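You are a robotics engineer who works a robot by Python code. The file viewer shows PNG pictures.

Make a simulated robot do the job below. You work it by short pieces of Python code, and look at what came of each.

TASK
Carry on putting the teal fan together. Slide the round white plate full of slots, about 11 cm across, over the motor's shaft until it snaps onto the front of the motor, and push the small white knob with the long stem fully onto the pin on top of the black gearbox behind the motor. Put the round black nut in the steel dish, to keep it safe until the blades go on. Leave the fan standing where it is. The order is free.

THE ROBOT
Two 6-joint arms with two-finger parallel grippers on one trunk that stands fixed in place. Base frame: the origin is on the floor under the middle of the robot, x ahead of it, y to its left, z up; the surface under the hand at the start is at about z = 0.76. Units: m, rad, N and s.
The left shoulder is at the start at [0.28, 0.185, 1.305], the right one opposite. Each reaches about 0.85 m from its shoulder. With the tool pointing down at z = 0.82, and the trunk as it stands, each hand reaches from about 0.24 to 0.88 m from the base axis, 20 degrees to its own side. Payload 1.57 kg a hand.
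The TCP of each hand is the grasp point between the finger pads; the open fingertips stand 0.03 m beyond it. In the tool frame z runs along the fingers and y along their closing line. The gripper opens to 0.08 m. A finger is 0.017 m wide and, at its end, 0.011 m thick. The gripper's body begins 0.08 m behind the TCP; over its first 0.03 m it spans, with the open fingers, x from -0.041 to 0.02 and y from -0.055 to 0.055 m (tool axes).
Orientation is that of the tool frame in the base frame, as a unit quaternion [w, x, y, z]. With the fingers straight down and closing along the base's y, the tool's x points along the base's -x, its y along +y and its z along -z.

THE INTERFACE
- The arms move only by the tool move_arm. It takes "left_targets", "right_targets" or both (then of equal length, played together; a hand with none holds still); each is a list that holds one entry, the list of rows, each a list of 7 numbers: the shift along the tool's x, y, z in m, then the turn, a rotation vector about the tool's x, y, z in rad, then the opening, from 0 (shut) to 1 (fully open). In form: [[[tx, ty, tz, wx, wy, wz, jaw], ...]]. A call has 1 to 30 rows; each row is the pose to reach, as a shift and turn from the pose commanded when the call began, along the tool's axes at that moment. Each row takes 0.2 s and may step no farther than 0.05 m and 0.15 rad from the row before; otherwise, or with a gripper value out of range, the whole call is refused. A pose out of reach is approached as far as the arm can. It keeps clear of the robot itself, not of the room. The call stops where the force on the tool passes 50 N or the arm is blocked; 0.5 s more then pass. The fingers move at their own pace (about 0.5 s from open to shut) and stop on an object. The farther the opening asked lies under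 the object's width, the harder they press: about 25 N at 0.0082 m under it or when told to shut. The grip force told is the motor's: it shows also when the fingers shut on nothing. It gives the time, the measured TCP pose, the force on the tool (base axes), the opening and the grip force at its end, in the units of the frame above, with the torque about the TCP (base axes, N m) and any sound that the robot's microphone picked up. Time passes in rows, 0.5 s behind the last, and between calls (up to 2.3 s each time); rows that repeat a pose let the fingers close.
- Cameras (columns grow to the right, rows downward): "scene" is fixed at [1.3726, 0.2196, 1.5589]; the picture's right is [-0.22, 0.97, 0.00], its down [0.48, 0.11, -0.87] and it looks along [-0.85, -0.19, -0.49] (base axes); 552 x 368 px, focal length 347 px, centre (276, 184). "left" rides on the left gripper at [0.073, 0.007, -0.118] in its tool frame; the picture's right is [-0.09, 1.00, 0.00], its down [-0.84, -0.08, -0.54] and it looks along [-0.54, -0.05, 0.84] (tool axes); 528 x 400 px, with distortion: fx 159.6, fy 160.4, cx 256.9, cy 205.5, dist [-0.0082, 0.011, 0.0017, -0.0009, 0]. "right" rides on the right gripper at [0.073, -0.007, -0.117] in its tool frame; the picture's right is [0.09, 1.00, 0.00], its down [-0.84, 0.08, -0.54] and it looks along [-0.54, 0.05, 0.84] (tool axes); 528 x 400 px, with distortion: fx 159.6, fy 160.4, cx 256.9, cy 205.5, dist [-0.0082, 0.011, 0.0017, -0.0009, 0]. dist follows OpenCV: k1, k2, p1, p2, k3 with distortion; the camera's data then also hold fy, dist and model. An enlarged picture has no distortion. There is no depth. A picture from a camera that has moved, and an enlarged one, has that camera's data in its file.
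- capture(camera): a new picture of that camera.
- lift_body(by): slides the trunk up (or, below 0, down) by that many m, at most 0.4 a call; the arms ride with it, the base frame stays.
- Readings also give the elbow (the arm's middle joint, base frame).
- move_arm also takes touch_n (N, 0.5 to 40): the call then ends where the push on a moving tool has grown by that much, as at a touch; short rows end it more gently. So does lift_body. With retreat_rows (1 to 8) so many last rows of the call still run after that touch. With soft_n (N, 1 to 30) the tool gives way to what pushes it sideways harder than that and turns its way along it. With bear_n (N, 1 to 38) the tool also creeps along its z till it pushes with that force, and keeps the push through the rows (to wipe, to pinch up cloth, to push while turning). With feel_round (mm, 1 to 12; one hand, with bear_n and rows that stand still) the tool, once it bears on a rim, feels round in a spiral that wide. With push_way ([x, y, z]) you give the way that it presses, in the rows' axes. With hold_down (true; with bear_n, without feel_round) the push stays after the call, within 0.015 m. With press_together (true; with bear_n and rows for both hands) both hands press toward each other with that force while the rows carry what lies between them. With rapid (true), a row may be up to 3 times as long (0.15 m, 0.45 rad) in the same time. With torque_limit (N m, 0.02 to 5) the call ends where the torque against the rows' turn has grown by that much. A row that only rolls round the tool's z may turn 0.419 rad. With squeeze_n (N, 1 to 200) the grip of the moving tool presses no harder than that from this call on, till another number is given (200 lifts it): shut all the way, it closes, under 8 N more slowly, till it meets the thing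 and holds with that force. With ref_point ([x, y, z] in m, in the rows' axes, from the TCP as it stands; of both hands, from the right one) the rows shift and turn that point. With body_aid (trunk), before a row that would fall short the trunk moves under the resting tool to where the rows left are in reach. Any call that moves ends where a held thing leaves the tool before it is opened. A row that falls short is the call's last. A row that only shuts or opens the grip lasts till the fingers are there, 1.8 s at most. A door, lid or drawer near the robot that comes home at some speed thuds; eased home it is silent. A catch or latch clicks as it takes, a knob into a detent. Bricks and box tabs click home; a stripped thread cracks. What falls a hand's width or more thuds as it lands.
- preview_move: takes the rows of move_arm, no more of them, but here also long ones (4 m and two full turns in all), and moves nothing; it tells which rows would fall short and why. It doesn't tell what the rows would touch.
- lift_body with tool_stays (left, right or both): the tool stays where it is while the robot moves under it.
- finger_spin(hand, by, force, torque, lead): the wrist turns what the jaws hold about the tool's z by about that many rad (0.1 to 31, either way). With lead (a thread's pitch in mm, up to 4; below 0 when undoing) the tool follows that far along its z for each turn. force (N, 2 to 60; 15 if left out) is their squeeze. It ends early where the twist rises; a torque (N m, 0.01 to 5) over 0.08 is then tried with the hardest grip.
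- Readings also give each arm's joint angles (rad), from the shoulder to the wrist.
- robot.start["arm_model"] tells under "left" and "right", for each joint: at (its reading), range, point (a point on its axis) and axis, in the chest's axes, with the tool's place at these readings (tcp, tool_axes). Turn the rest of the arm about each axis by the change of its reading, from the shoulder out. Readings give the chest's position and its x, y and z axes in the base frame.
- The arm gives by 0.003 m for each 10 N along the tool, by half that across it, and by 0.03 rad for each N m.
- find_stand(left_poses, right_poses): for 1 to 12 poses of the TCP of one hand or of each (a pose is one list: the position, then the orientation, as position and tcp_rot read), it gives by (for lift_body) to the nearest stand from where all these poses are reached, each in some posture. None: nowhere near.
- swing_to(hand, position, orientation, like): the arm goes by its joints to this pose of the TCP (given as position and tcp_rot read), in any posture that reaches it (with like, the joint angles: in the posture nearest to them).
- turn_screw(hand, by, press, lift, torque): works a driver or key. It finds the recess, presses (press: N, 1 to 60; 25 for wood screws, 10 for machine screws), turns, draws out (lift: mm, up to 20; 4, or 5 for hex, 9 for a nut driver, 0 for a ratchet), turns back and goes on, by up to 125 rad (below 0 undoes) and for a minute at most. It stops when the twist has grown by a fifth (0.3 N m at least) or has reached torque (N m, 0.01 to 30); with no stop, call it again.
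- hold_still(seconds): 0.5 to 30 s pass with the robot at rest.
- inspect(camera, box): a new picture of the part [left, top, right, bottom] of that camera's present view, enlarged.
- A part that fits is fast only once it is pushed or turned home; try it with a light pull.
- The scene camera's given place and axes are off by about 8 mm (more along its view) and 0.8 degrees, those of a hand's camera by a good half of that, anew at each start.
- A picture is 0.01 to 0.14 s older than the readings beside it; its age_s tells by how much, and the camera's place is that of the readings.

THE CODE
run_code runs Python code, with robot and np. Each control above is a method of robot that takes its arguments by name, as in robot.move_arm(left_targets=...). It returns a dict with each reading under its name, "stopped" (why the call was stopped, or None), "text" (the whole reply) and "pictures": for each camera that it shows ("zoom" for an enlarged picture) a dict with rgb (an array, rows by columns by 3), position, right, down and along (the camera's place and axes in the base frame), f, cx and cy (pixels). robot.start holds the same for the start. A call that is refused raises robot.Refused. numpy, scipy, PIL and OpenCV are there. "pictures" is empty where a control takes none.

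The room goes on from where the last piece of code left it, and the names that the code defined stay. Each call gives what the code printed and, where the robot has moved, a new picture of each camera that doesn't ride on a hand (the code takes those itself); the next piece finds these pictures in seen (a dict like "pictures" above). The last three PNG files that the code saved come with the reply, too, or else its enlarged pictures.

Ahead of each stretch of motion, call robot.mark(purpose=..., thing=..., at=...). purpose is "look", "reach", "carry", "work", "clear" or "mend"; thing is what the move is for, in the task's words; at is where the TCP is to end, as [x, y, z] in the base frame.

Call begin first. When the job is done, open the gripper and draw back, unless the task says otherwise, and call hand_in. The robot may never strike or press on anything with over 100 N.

Request:
begin()

```text
The code runs in /workdir/runs/start0.
clock: 0.0
left_position: [0.5499, 0.2911, 1.4172]
left_tcp_rot: [0.0, 0.0, 1.0, 0.0]
left_wrist_force: [0.4, -0.2, 0.7]
left_wrist_torque: [-0.02, -0.05, -0.03]
left_width: 0.0799
left_grip_force: 0.1
left_joint angles: [0.377, -0.119, 0.0, 1.789, 0.0, 1.471, -0.377]
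left_elbow: [0.2791, 0.1836, 1.6359]
right_position: [0.5628, -0.2331, 1.4588]
right_tcp_rot: [-0.001, 0.001, 1.0, 0.0]
right_wrist_force: [0.4, -0.2, 0.2]
right_wrist_torque: [0.01, 0.03, -0.02]
right_width: 0.0801
right_grip_force: 0.0
right_joint angles: [0.168, -0.117, 0.0, 1.639, 0.0, 1.62, -0.168]
right_elbow: [0.2768, -0.181, 1.634]
trunk travel left (down, up): [-0.9, 0.09]
chest position: [0.2791, -0.0007, 1.3051]
chest axes: [[1.0, 0.0002, -0.0001], [-0.0002, 1.0, 0.0], [0.0001, 0.0, 1.0]]
at 0 s; pictures: scene
```

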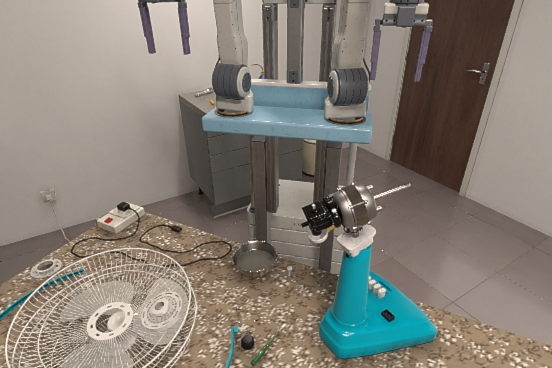

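```python
from PIL import Image
import json
def save(p,name,scale=1):
    im=Image.fromarray(np.asarray(p['rgb']).astype(np.uint8))
    if scale!=1: im=im.resize((int(im.width*scale),int(im.height*scale)),Image.LANCZOS)
    im.save(name)
print(robot.start.keys())
print(robot.start['arm_model'])
for c in ['scene','left','right']:
    r=robot.capture(camera=c)
    p=r['pictures'][c]
    print({k:v for k,v in p.items() if k!='rgb'})
    save(p,c+'.png',2)
    globals()['P0_'+c]=p
```

```text
dict_keys(['stopped', 'text', 'clock', 'left_position', 'left_tcp_rot', 'left_wrist_force', 'left_wrist_torque', 'left_width', 'left_grip_force', 'left_joint angles', 'left_elbow', 'right_position', 'right_tcp_rot', 'right_wrist_force', 'right_wrist_torque', 'right_width', 'right_grip_force', 'right_joint angles', 'right_elbow', 'trunk travel left (down, up)', 'chest position', 'chest axes', 'pictures', 'arm_model'])
{'left': {'at': [0.37664, -0.11833, 0.0, 1.78861, -0.00017, 1.47131, -0.37647], 'range': [[-1.95477, 1.95477], [-0.31416, 2.70526], [0.0, 0.0], [0.03491, 2.56563], [-2.86234, 2.86234], [-2.00713, 2.00713], [-3.00197, 3.00197]], 'point': [[-0.0001, 0.185, -0.0999], [-0.0001, 0.185, 0.0001], [-0.0109, 0.1807, 0.098], [-0.0034, 0.1837, 0.3306], [0.0861, 0.2191, 0.3567], [0.2695, 0.2916, 0.337], [0.2695, 0.2916, 0.267]], 'axis': [[-0.0001, 0.0, 1.0], [-0.3678, 0.9299, 0.0], [0.0, 0.0, 0.0], [-0.3678, 0.9299, 0.0], [-0.9253, -0.3659, 0.0993], [-0.3678, 0.9299, 0.0001], [0.0, -0.0001, 1.0]], 'slides': [False, False, False, False, False, False, False], 'tcp': [0.2695, 0.2916, 0.112], 'tool_axes': [[-1.0, -0.0002, 0.0], [-0.0002, 1.0, 0.0001], [0.0, 0.0001, -1.0]]}, 'right': {'at': [0.16825, -0.11606, 0.0, 1.63834, 0.0, 1.61932, -0.16808], 'range': [[-1.95477, 1.95477], [-0.31416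, 2.70526], [0.0, 0.0], [0.03491, 2.56563], [-2.86234, 2.86234], [-2.00713, 2.00713], [-3.00197, 3.00197]], 'point': [[-0.0001, -0.185, -0.0999], [-0.0001, -0.185, 0.0001], [-0.0114, -0.1831, 0.098], [-0.0029, -0.1845, 0.3306], [0.0872, -0.1998, 0.3706], [0.2823, -0.233, 0.3802], [0.2824, -0.233, 0.3102]], 'axis': [[0.0001, 0.0, -1.0], [0.1675, 0.9859, 0.0], [0.0, 0.0, 0.0], [0.1675, 0.9859, 0.0], [0.9847, -0.1673, 0.0487], [0.1675, 0.9859, 0.0001], [0.0002, 0.0, -1.0]], 'slides': [False, False, False, False, False, False, False], 'tcp': [0.2824, -0.233, 0.1552], 'tool_axes': [[-1.0, 0.0002, -0.0002], [0.0002, 1.0, 0.0], [0.0002, 0.0, -1.0]]}}
{'position': array([1.3726, 0.2196, 1.5589]), 'right': array([-0.2235,  0.9747,  0.    ]), 'down': array([ 0.4815,  0.1104, -0.8695]), 'along': array([-0.8475, -0.1944, -0.494 ]), 'f': 346.6, 'cx': 276.0, 'cy': 184.0, 'age_s': 0.026}
{'position': array([0.4759, 0.2995, 1.5348]), 'right': array([ 9.300e-02,  9.957e-01, -4.000e-04]), 'down': array([ 0.837 , -0.0779,  0.5417]), 'along': array([ 0.5393, -0.0507, -0.8406]), 'f': 159.6, 'cx': 256.9, 'cy': 205.5, 'fy': 160.4, 'dist': array([-0.0082,  0.011 ,  0.0017, -0.0009,  0.    ]), 'model': 'radial', 'age_s': 0.039}
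{'position': array([ 0.4885, -0.2391,  1.5773]), 'right': array([-8.99e-02,  9.96e-01, -9.00e-04]), 'down': array([0.8374, 0.0761, 0.5414]), 'along': array([ 0.5392,  0.0479, -0.8408]), 'f': 159.6, 'cx': 256.9, 'cy': 205.5, 'fy': 160.4, 'dist': array([-0.0082,  0.011 ,  0.0017, -0.0009,  0.    ]), 'model': 'radial', 'age_s': 0.029}
at 0 s; pictures: scene.png, left.png, right.png
```

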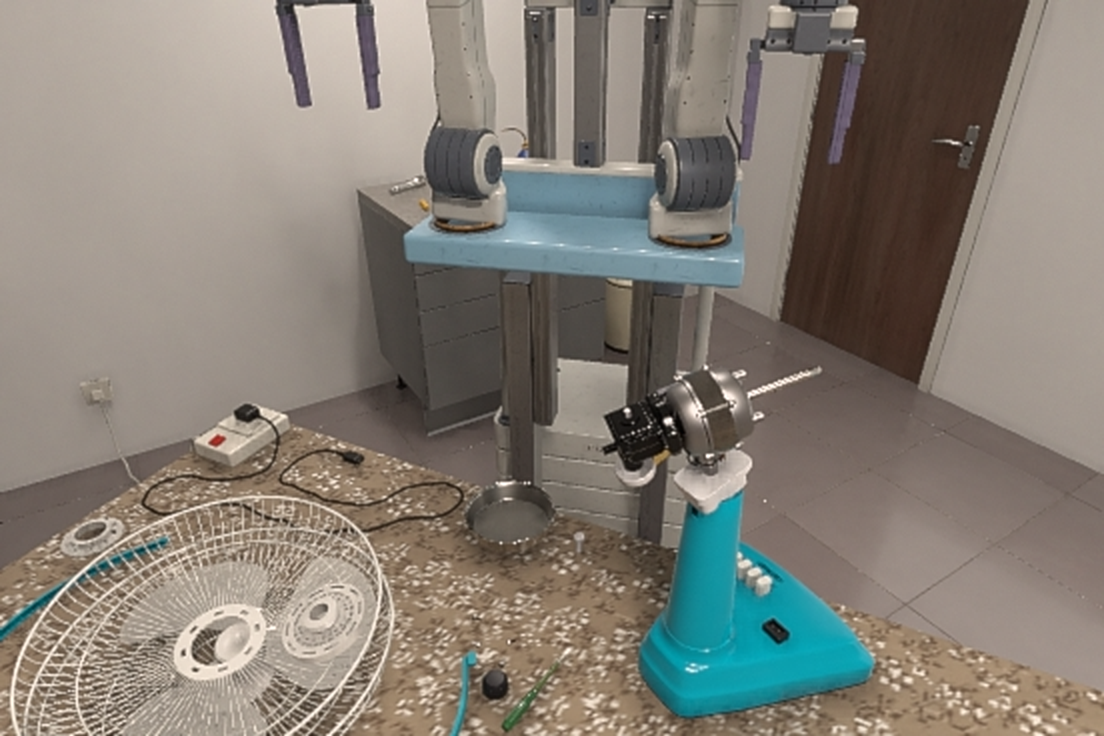

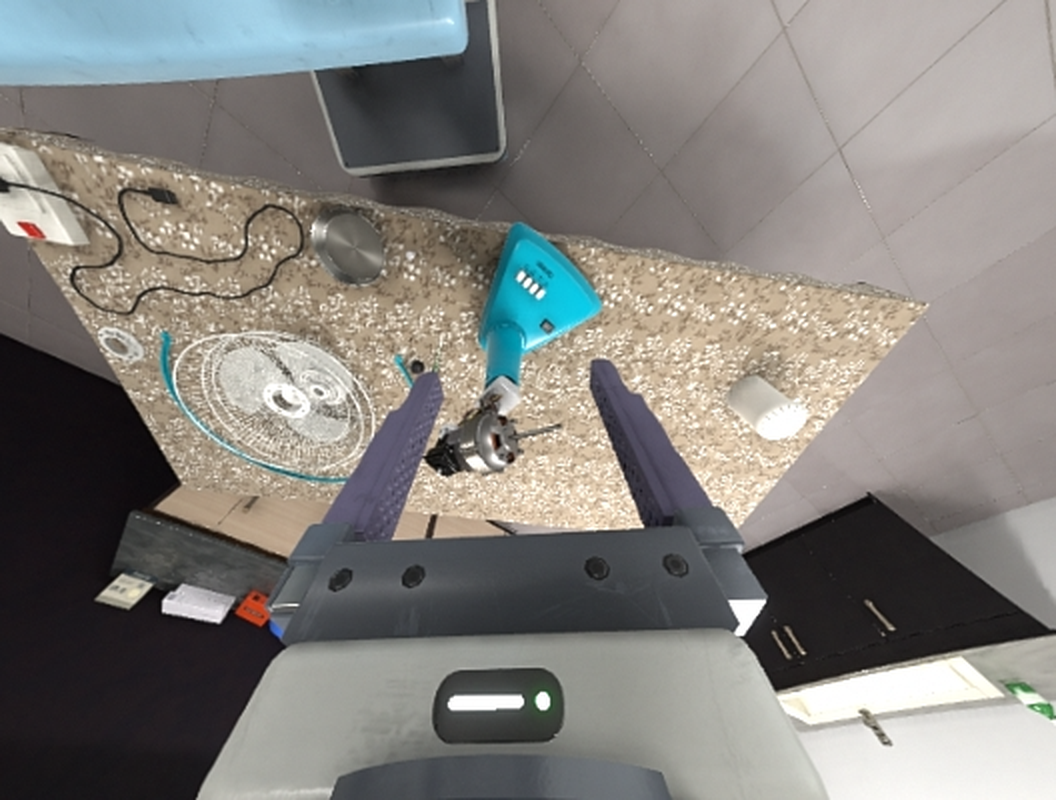

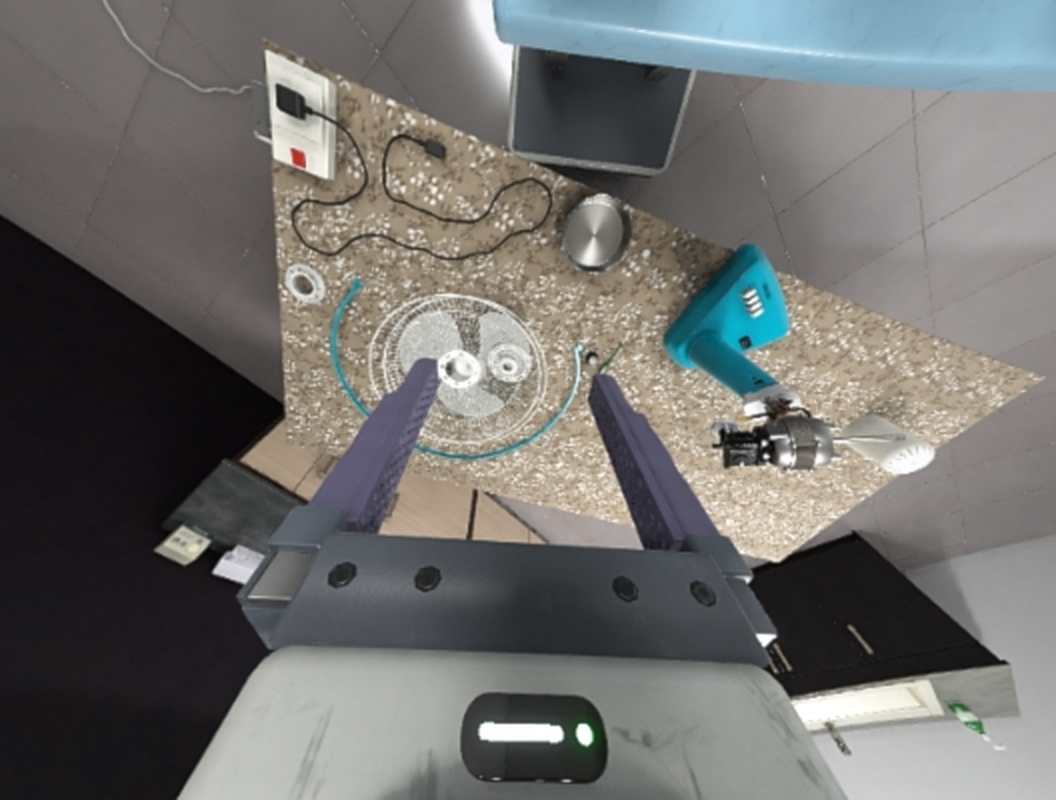

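```python
def insp(cam,box,name=None):
    r=robot.inspect(camera=cam,box=box)
    p=r['pictures']['zoom']
    if name: save(p,name, 2 if p['rgb'].shape[1]<700 else 1)
    return p
Z1=insp('scene',[100,260,220,340],'z1.png')
print(Z1['rgb'].shape,{k:v for k,v in Z1.items() if k!='rgb'})
Z2=insp('scene',[290,165,425,255],'z2.png')
Z3=insp('scene',[220,230,340,310],'z3.png')
```

```text
(368, 552, 3) {'position': array([1.3726, 0.2196, 1.5589]), 'right': array([-0.2235,  0.9747,  0.    ]), 'down': array([ 0.4815,  0.1104, -0.8695]), 'along': array([-0.8475, -0.1944, -0.494 ]), 'f': 1594.2, 'cx': 809.6, 'cy': -349.6, 'age_s': 0.026}
at 0 s; pictures: z1.png, z2.png, z3.png
```

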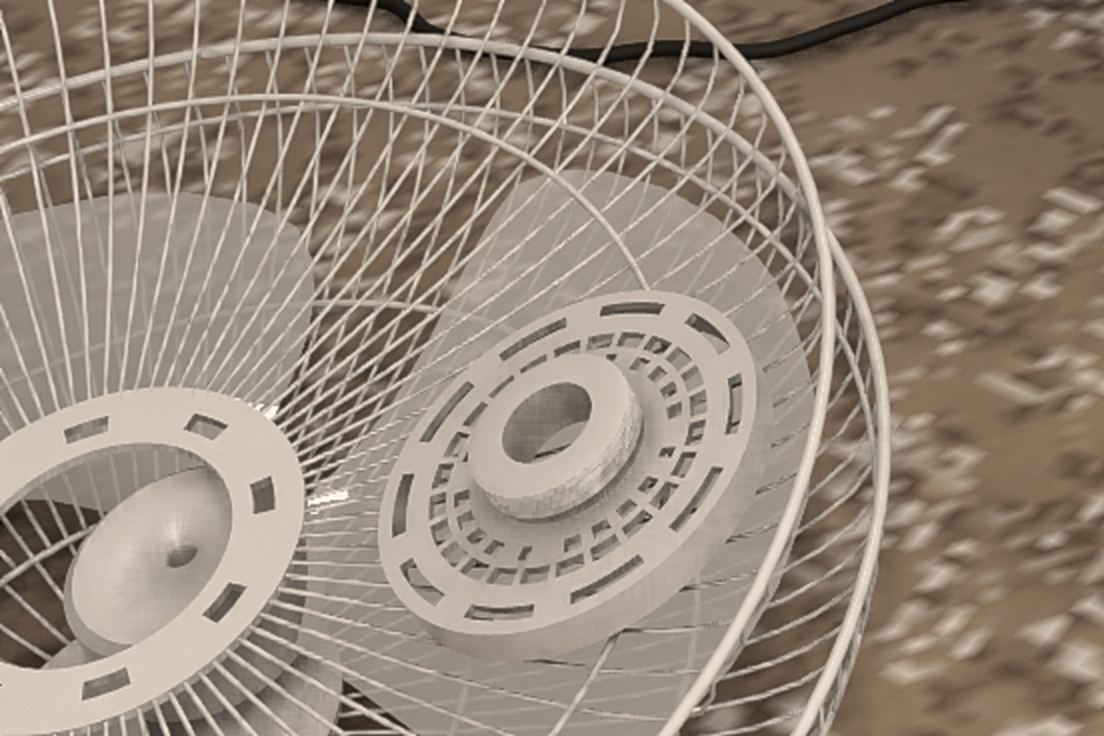

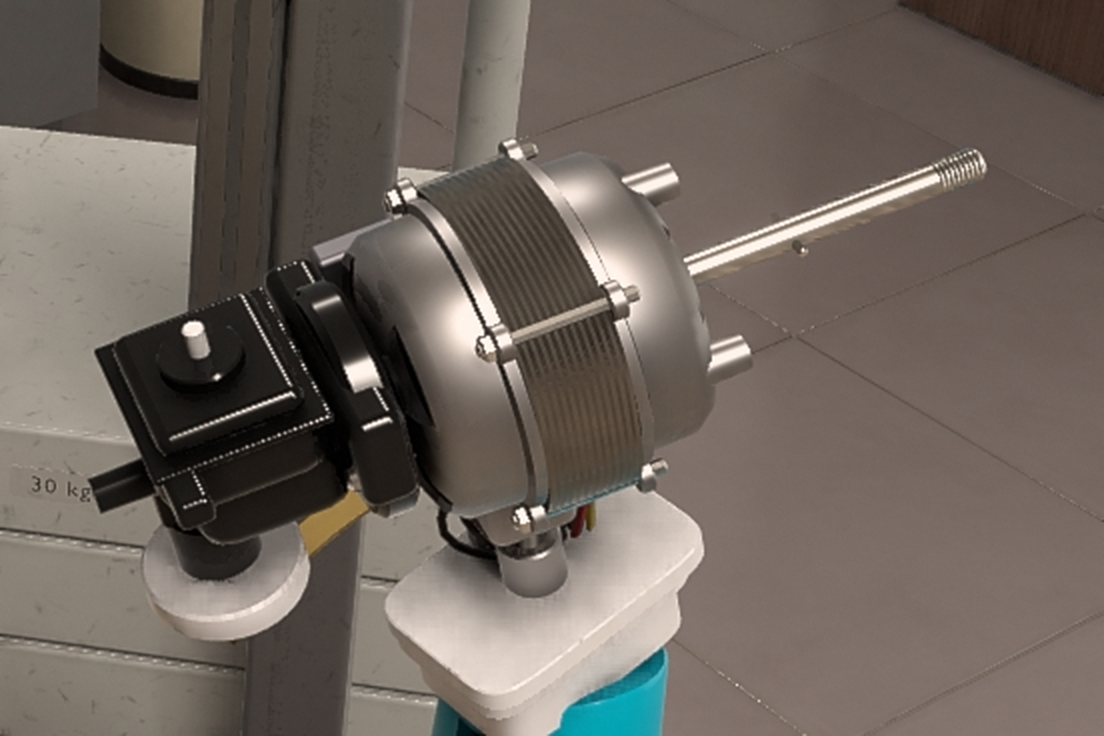

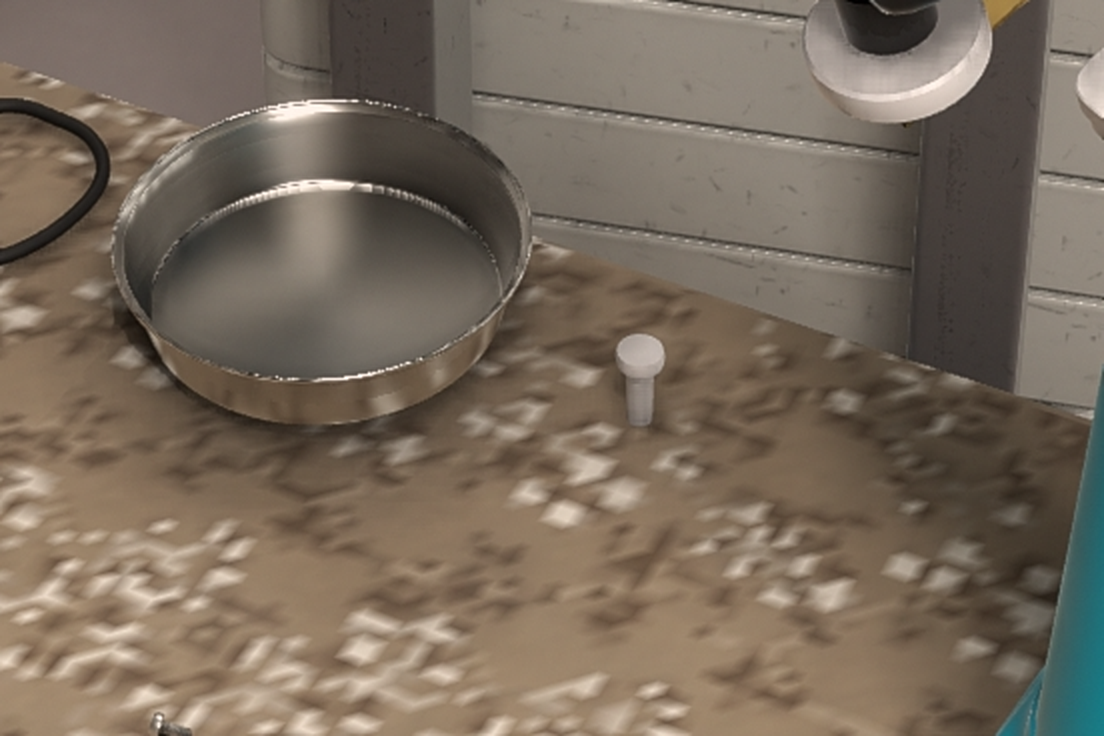

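```python
ZR1=insp('right',[222,158,288,208],'z1.png')
print(ZR1['rgb'].shape,{k:v for k,v in ZR1.items() if k!='rgb'})
ZR2=insp('right',[345,180,465,270],'z2.png')
ZL2=insp('left',[205,185,293,251],'z3.png')
```

```text
(399, 528, 3) {'position': array([ 0.4885, -0.2391,  1.5773]), 'right': array([-8.99e-02,  9.96e-01, -9.00e-04]), 'down': array([0.8374, 0.0761, 0.5414]), 'along': array([ 0.5392,  0.0479, -0.8408]), 'f': 1274.6, 'cx': 279.0, 'cy': 378.8, 'age_s': 0.029}
at 0 s; pictures: z1.png, z2.png, z3.png
```

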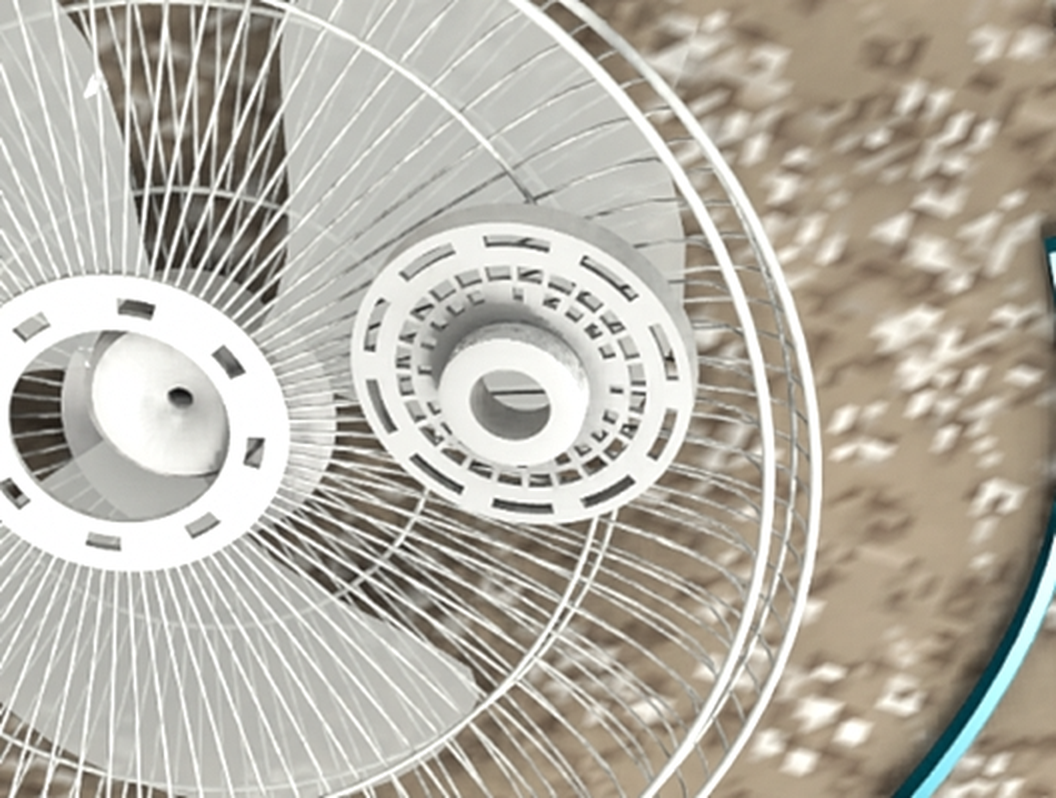

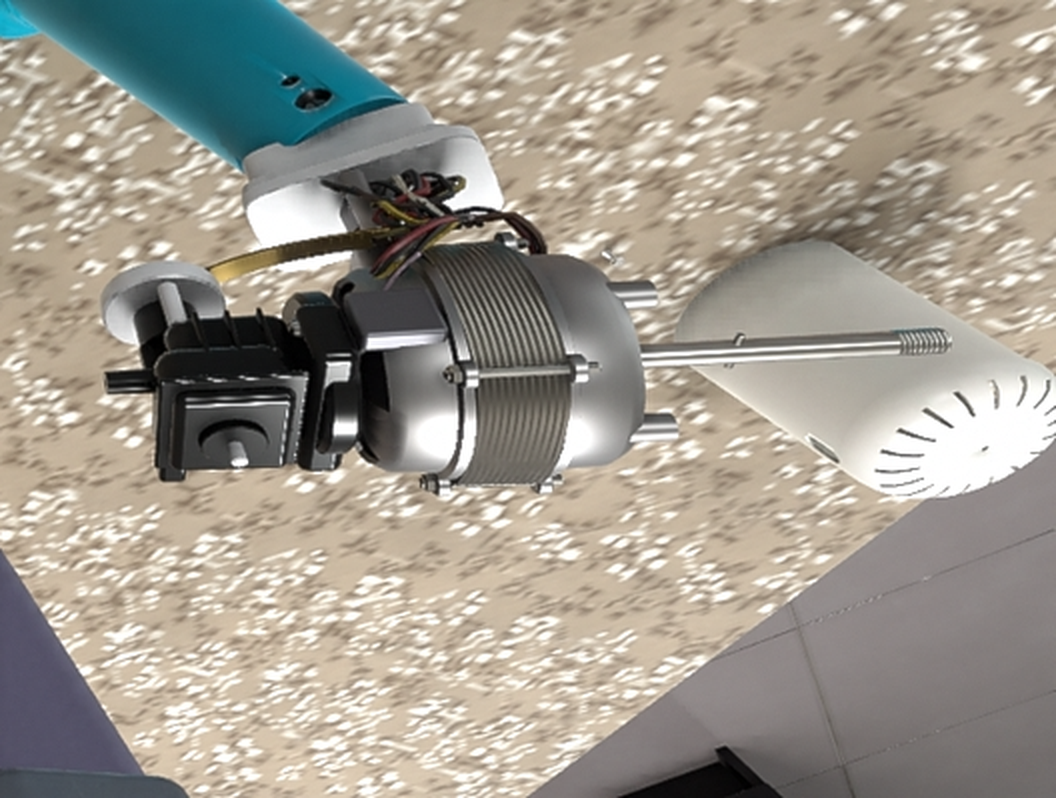

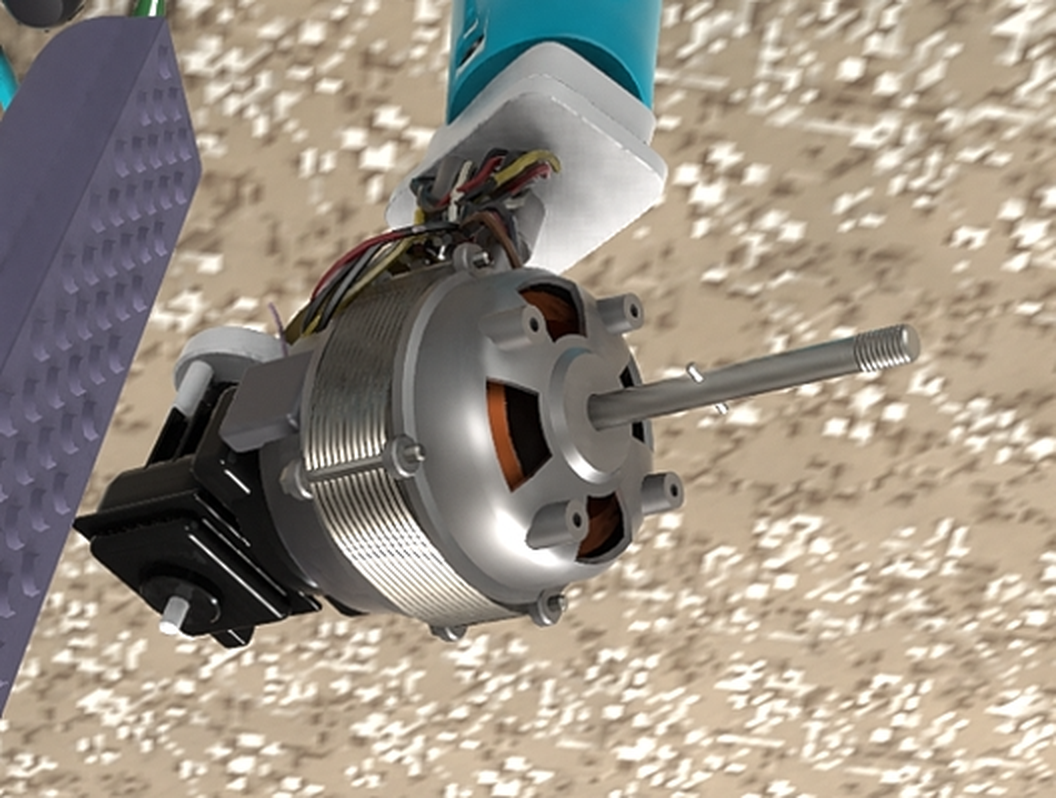

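```python
Z4=insp('scene',[210,300,312,368],'z1.png')
Z5=insp('scene',[10,240,100,300],'z2.png')
ZR3=insp('right',[270,90,402,190],'z3.png')
```

```text
at 0 s; pictures: z1.png, z2.png, z3.png
```

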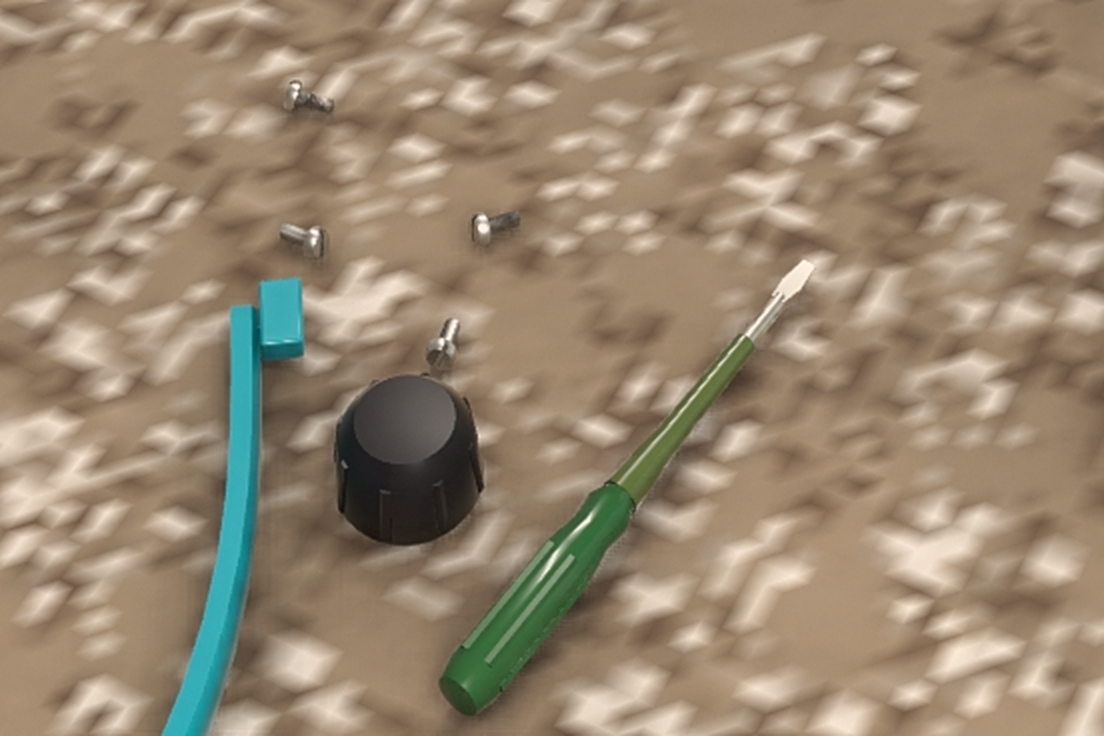

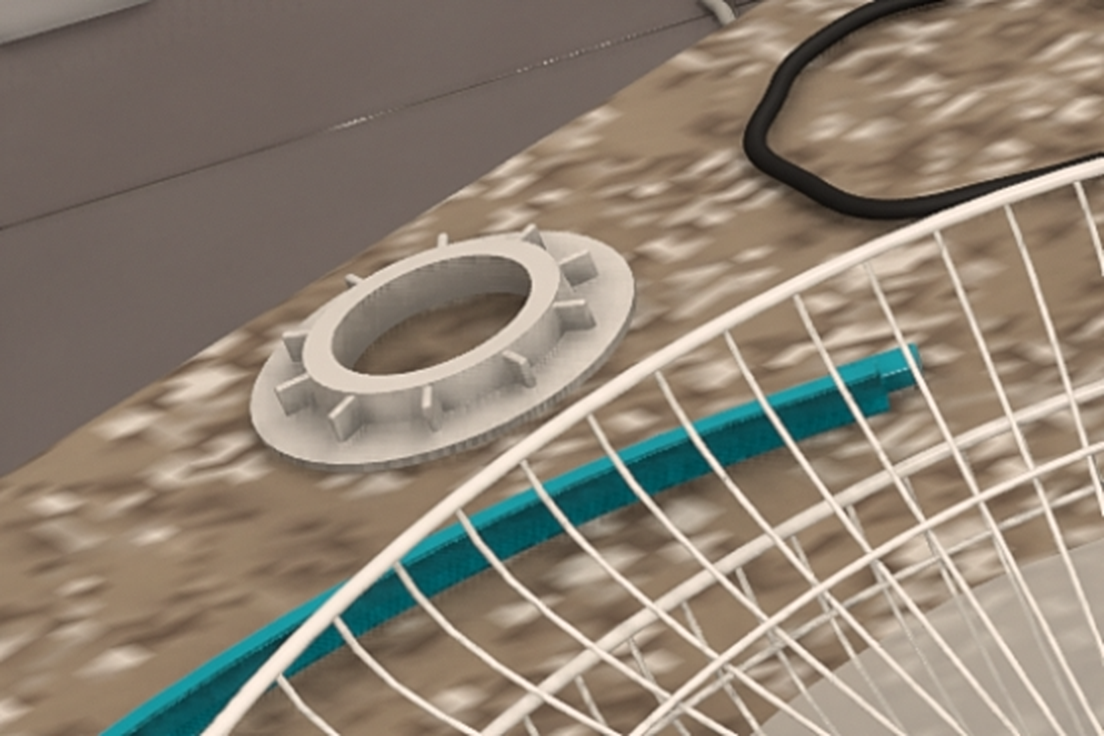

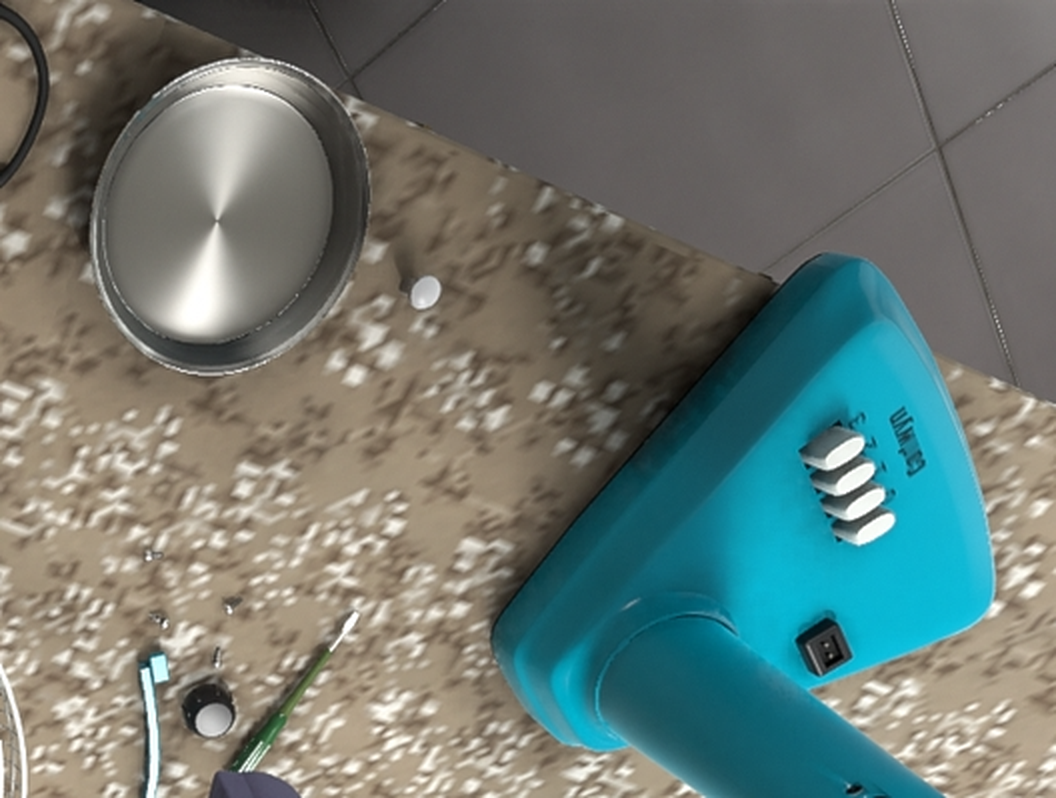

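```python
import cv2
from scipy.spatial.transform import Rotation as Rot
from scipy.optimize import least_squares
np.set_printoptions(precision=4,suppress=True,linewidth=160)
def unit(v): v=np.asarray(v,float); return v/np.linalg.norm(v)
def Rcam(p):
    M=np.array([p['right'],p['down'],p['along']],float).T
    U,_,Vt=np.linalg.svd(M); return U@Vt
def normpt(p,u,v):
    if 'dist' in p and p.get('dist') is not None:
        K=np.array([[p['f'],0,p['cx']],[0,p['fy'],p['cy']],[0,0,1]])
        q=cv2.undistortPoints(np.array([[[u,v]]],float),K,np.array(p['dist'],float))[0,0]
        return np.array([q[0],q[1],1])
    return np.array([(u-p['cx'])/p['f'],(v-p['cy'])/p.get('fy',p['f']),1])
def ray(p,u,v,s=2):
    return np.array(p['position'],float),unit(Rcam(p)@normpt(p,u/s,v/s))
def tri(obs,s=2):
    A=np.zeros((3,3));b=np.zeros(3);rs=[ray(p,u,v,s) for p,u,v in obs]
    for o,d in rs:
        M=np.eye(3)-np.outer(d,d);A+=M;b+=M@o
    X=np.linalg.solve(A,b)
    return X,np.array([np.linalg.norm(np.cross(X-o,d)) for o,d in rs])
def onz(p,u,v,z,s=2):
    o,d=ray(p,u,v,s); return o+d*(z-o[2])/d[2]
def proj(p,X,s=2):
    q=(np.atleast_2d(X)-np.array(p['position']))@Rcam(p)
    if 'dist' in p and p.get('dist') is not None:
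        K=np.array([[p['f'],0,p['cx']],[0,p['fy'],p['cy']],[0,0,1]])
        uv=cv2.projectPoints(q,np.zeros(3),np.zeros(3),K,np.array(p['dist'],float))[0][:,0]
    else:
        uv=np.c_[q[:,0]/q[:,2]*p['f']+p['cx'],q[:,1]/q[:,2]*p['f']+p['cy']]
    return np.squeeze(uv*s)
print('tip',tri([(Z2,980,163),(ZR2,948,340),(ZL2,908,343)]))
print('pin',tri([(Z2,192,328),(ZR2,240,461),(ZL2,170,628)]))
print('knob',tri([(Z3,640,351),(ZR3,426,292)]))
print('nut',tri([(Z4,405,419),(ZR3,212,719)]))
print('boss',tri([(Z1,547,422),(ZR1,510,403)]))
print('sdtip',tri([(Z4,808,263),(ZR3,356,613)]))
print('screw',tri([(Z4,482,229),(ZR3,229,607)]))
print('post',tri([(Z2,746,352),(ZR2,674,426),(ZL2,674,491)]))
print('post2',tri([(Z2,675,178),(ZL2,577,521)]))
print('xpin',tri([(Z2,802,250),(ZR2,731,366),(ZL2,724,412)]))
```

```text
tip (array([0.7159, 0.3427, 1.2089]), array([0.0052, 0.0011, 0.0057]))
pin (array([0.8013, 0.1601, 1.1885]), array([0.0037, 0.0028, 0.0041]))
knob (array([0.5508, 0.0726, 0.7728]), array([0.0034, 0.0034]))
nut (array([0.8226, 0.013 , 0.7655]), array([0.0044, 0.0044]))
boss (array([ 0.8294, -0.2207,  0.8369]), array([0.004, 0.004]))
sdtip (array([0.7456, 0.0963, 0.7498]), array([0.004, 0.004]))
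screw (array([0.7505, 0.0116, 0.7455]), array([0.0037, 0.0037]))
post (array([0.7705, 0.2919, 1.1882]), array([0.0068, 0.0094, 0.0082]))
post2 (array([0.7504, 0.2685, 1.2152]), array([0.0046, 0.0046]))
xpin (array([0.7422, 0.302 , 1.1936]), array([0.0045, 0.0014, 0.0047]))
at 0 s; pictures: none, as the robot has not moved
```

```python
import time
def zoom(cam,box):
    p=dict(robot.inspect(camera=cam,box=[int(round(b)) for b in box])['pictures']['zoom']); p['cam']=cam; return p
for p in (Z1,Z2,Z3,Z4,Z5): p['cam']='scene'
for p in (ZR1,ZR2,ZR3): p['cam']='right'
ZL2['cam']='left'
t=time.time()
TS=[zoom('scene',[x,y,x+138,y+92]) for x in (0,138,276,414) for y in (184,276)]
TR0=[zoom('right',[x,y,x+132,y+100]) for x in (132,264,396) for y in (50,150)]
TL0=[zoom('left',[x,y,x+132,y+100]) for x in (30,162,294) for y in (70,170)]
print(time.time()-t)
DEL={c:np.zeros(6) for c in ('scene','left','right')}
def corr(p,D=None):
    d=(D or DEL)[p['cam']]; R=Rcam(p); q=dict(p)
    q['position']=np.array(p['position'])+R@d[:3]
    R2=R@Rot.from_rotvec(d[3:]).as_matrix()
    q['right'],q['down'],q['along']=R2.T
    return q
GX0,GY0=0.25,-0.75
def ortho(tiles,z,res=0.001,x0=GX0,y0=GY0,nx=1000,ny=1700):
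    xs=x0+np.arange(nx)*res; ys=y0+np.arange(ny)*res
    Y,X=np.meshgrid(ys,xs); P=np.stack([X,Y,np.full_like(X,z)],-1).reshape(-1,3)
    out=np.zeros((nx,ny,3),np.uint8); idx=-np.ones((nx,ny),int)
    for k,p0 in enumerate(tiles):
        p=corr(p0); q=(P-p['position'])@Rcam(p)
        zz=np.maximum(q[:,2],1e-6)
        u=(q[:,0]/zz*p['f']+p['cx']-0.5).reshape(nx,ny).astype(np.float32); v=(q[:,1]/zz*p['f']+p['cy']-0.5).reshape(nx,ny).astype(np.float32)
        h,w=p['rgb'].shape[:2]; m=(u>=-0.5)&(v>=-0.5)&(u<=w-0.5)&(v<=h-0.5)
        im=cv2.remap(np.asarray(p['rgb'],np.uint8),np.clip(u,-5,2000),np.clip(v,-5,2000),cv2.INTER_LINEAR,borderMode=cv2.BORDER_REPLICATE)
        out[m]=im[m]; idx[m]=k
    return out,idx
for n,T in (('z1',TS),('z2',TR0),('z3',TL0)):
    o,_=ortho(T,0.75); Image.fromarray(o).save(n+'.png')
```

```text
5.666429281234741
at 0 s; pictures: z1.png, z2.png, z3.png
```

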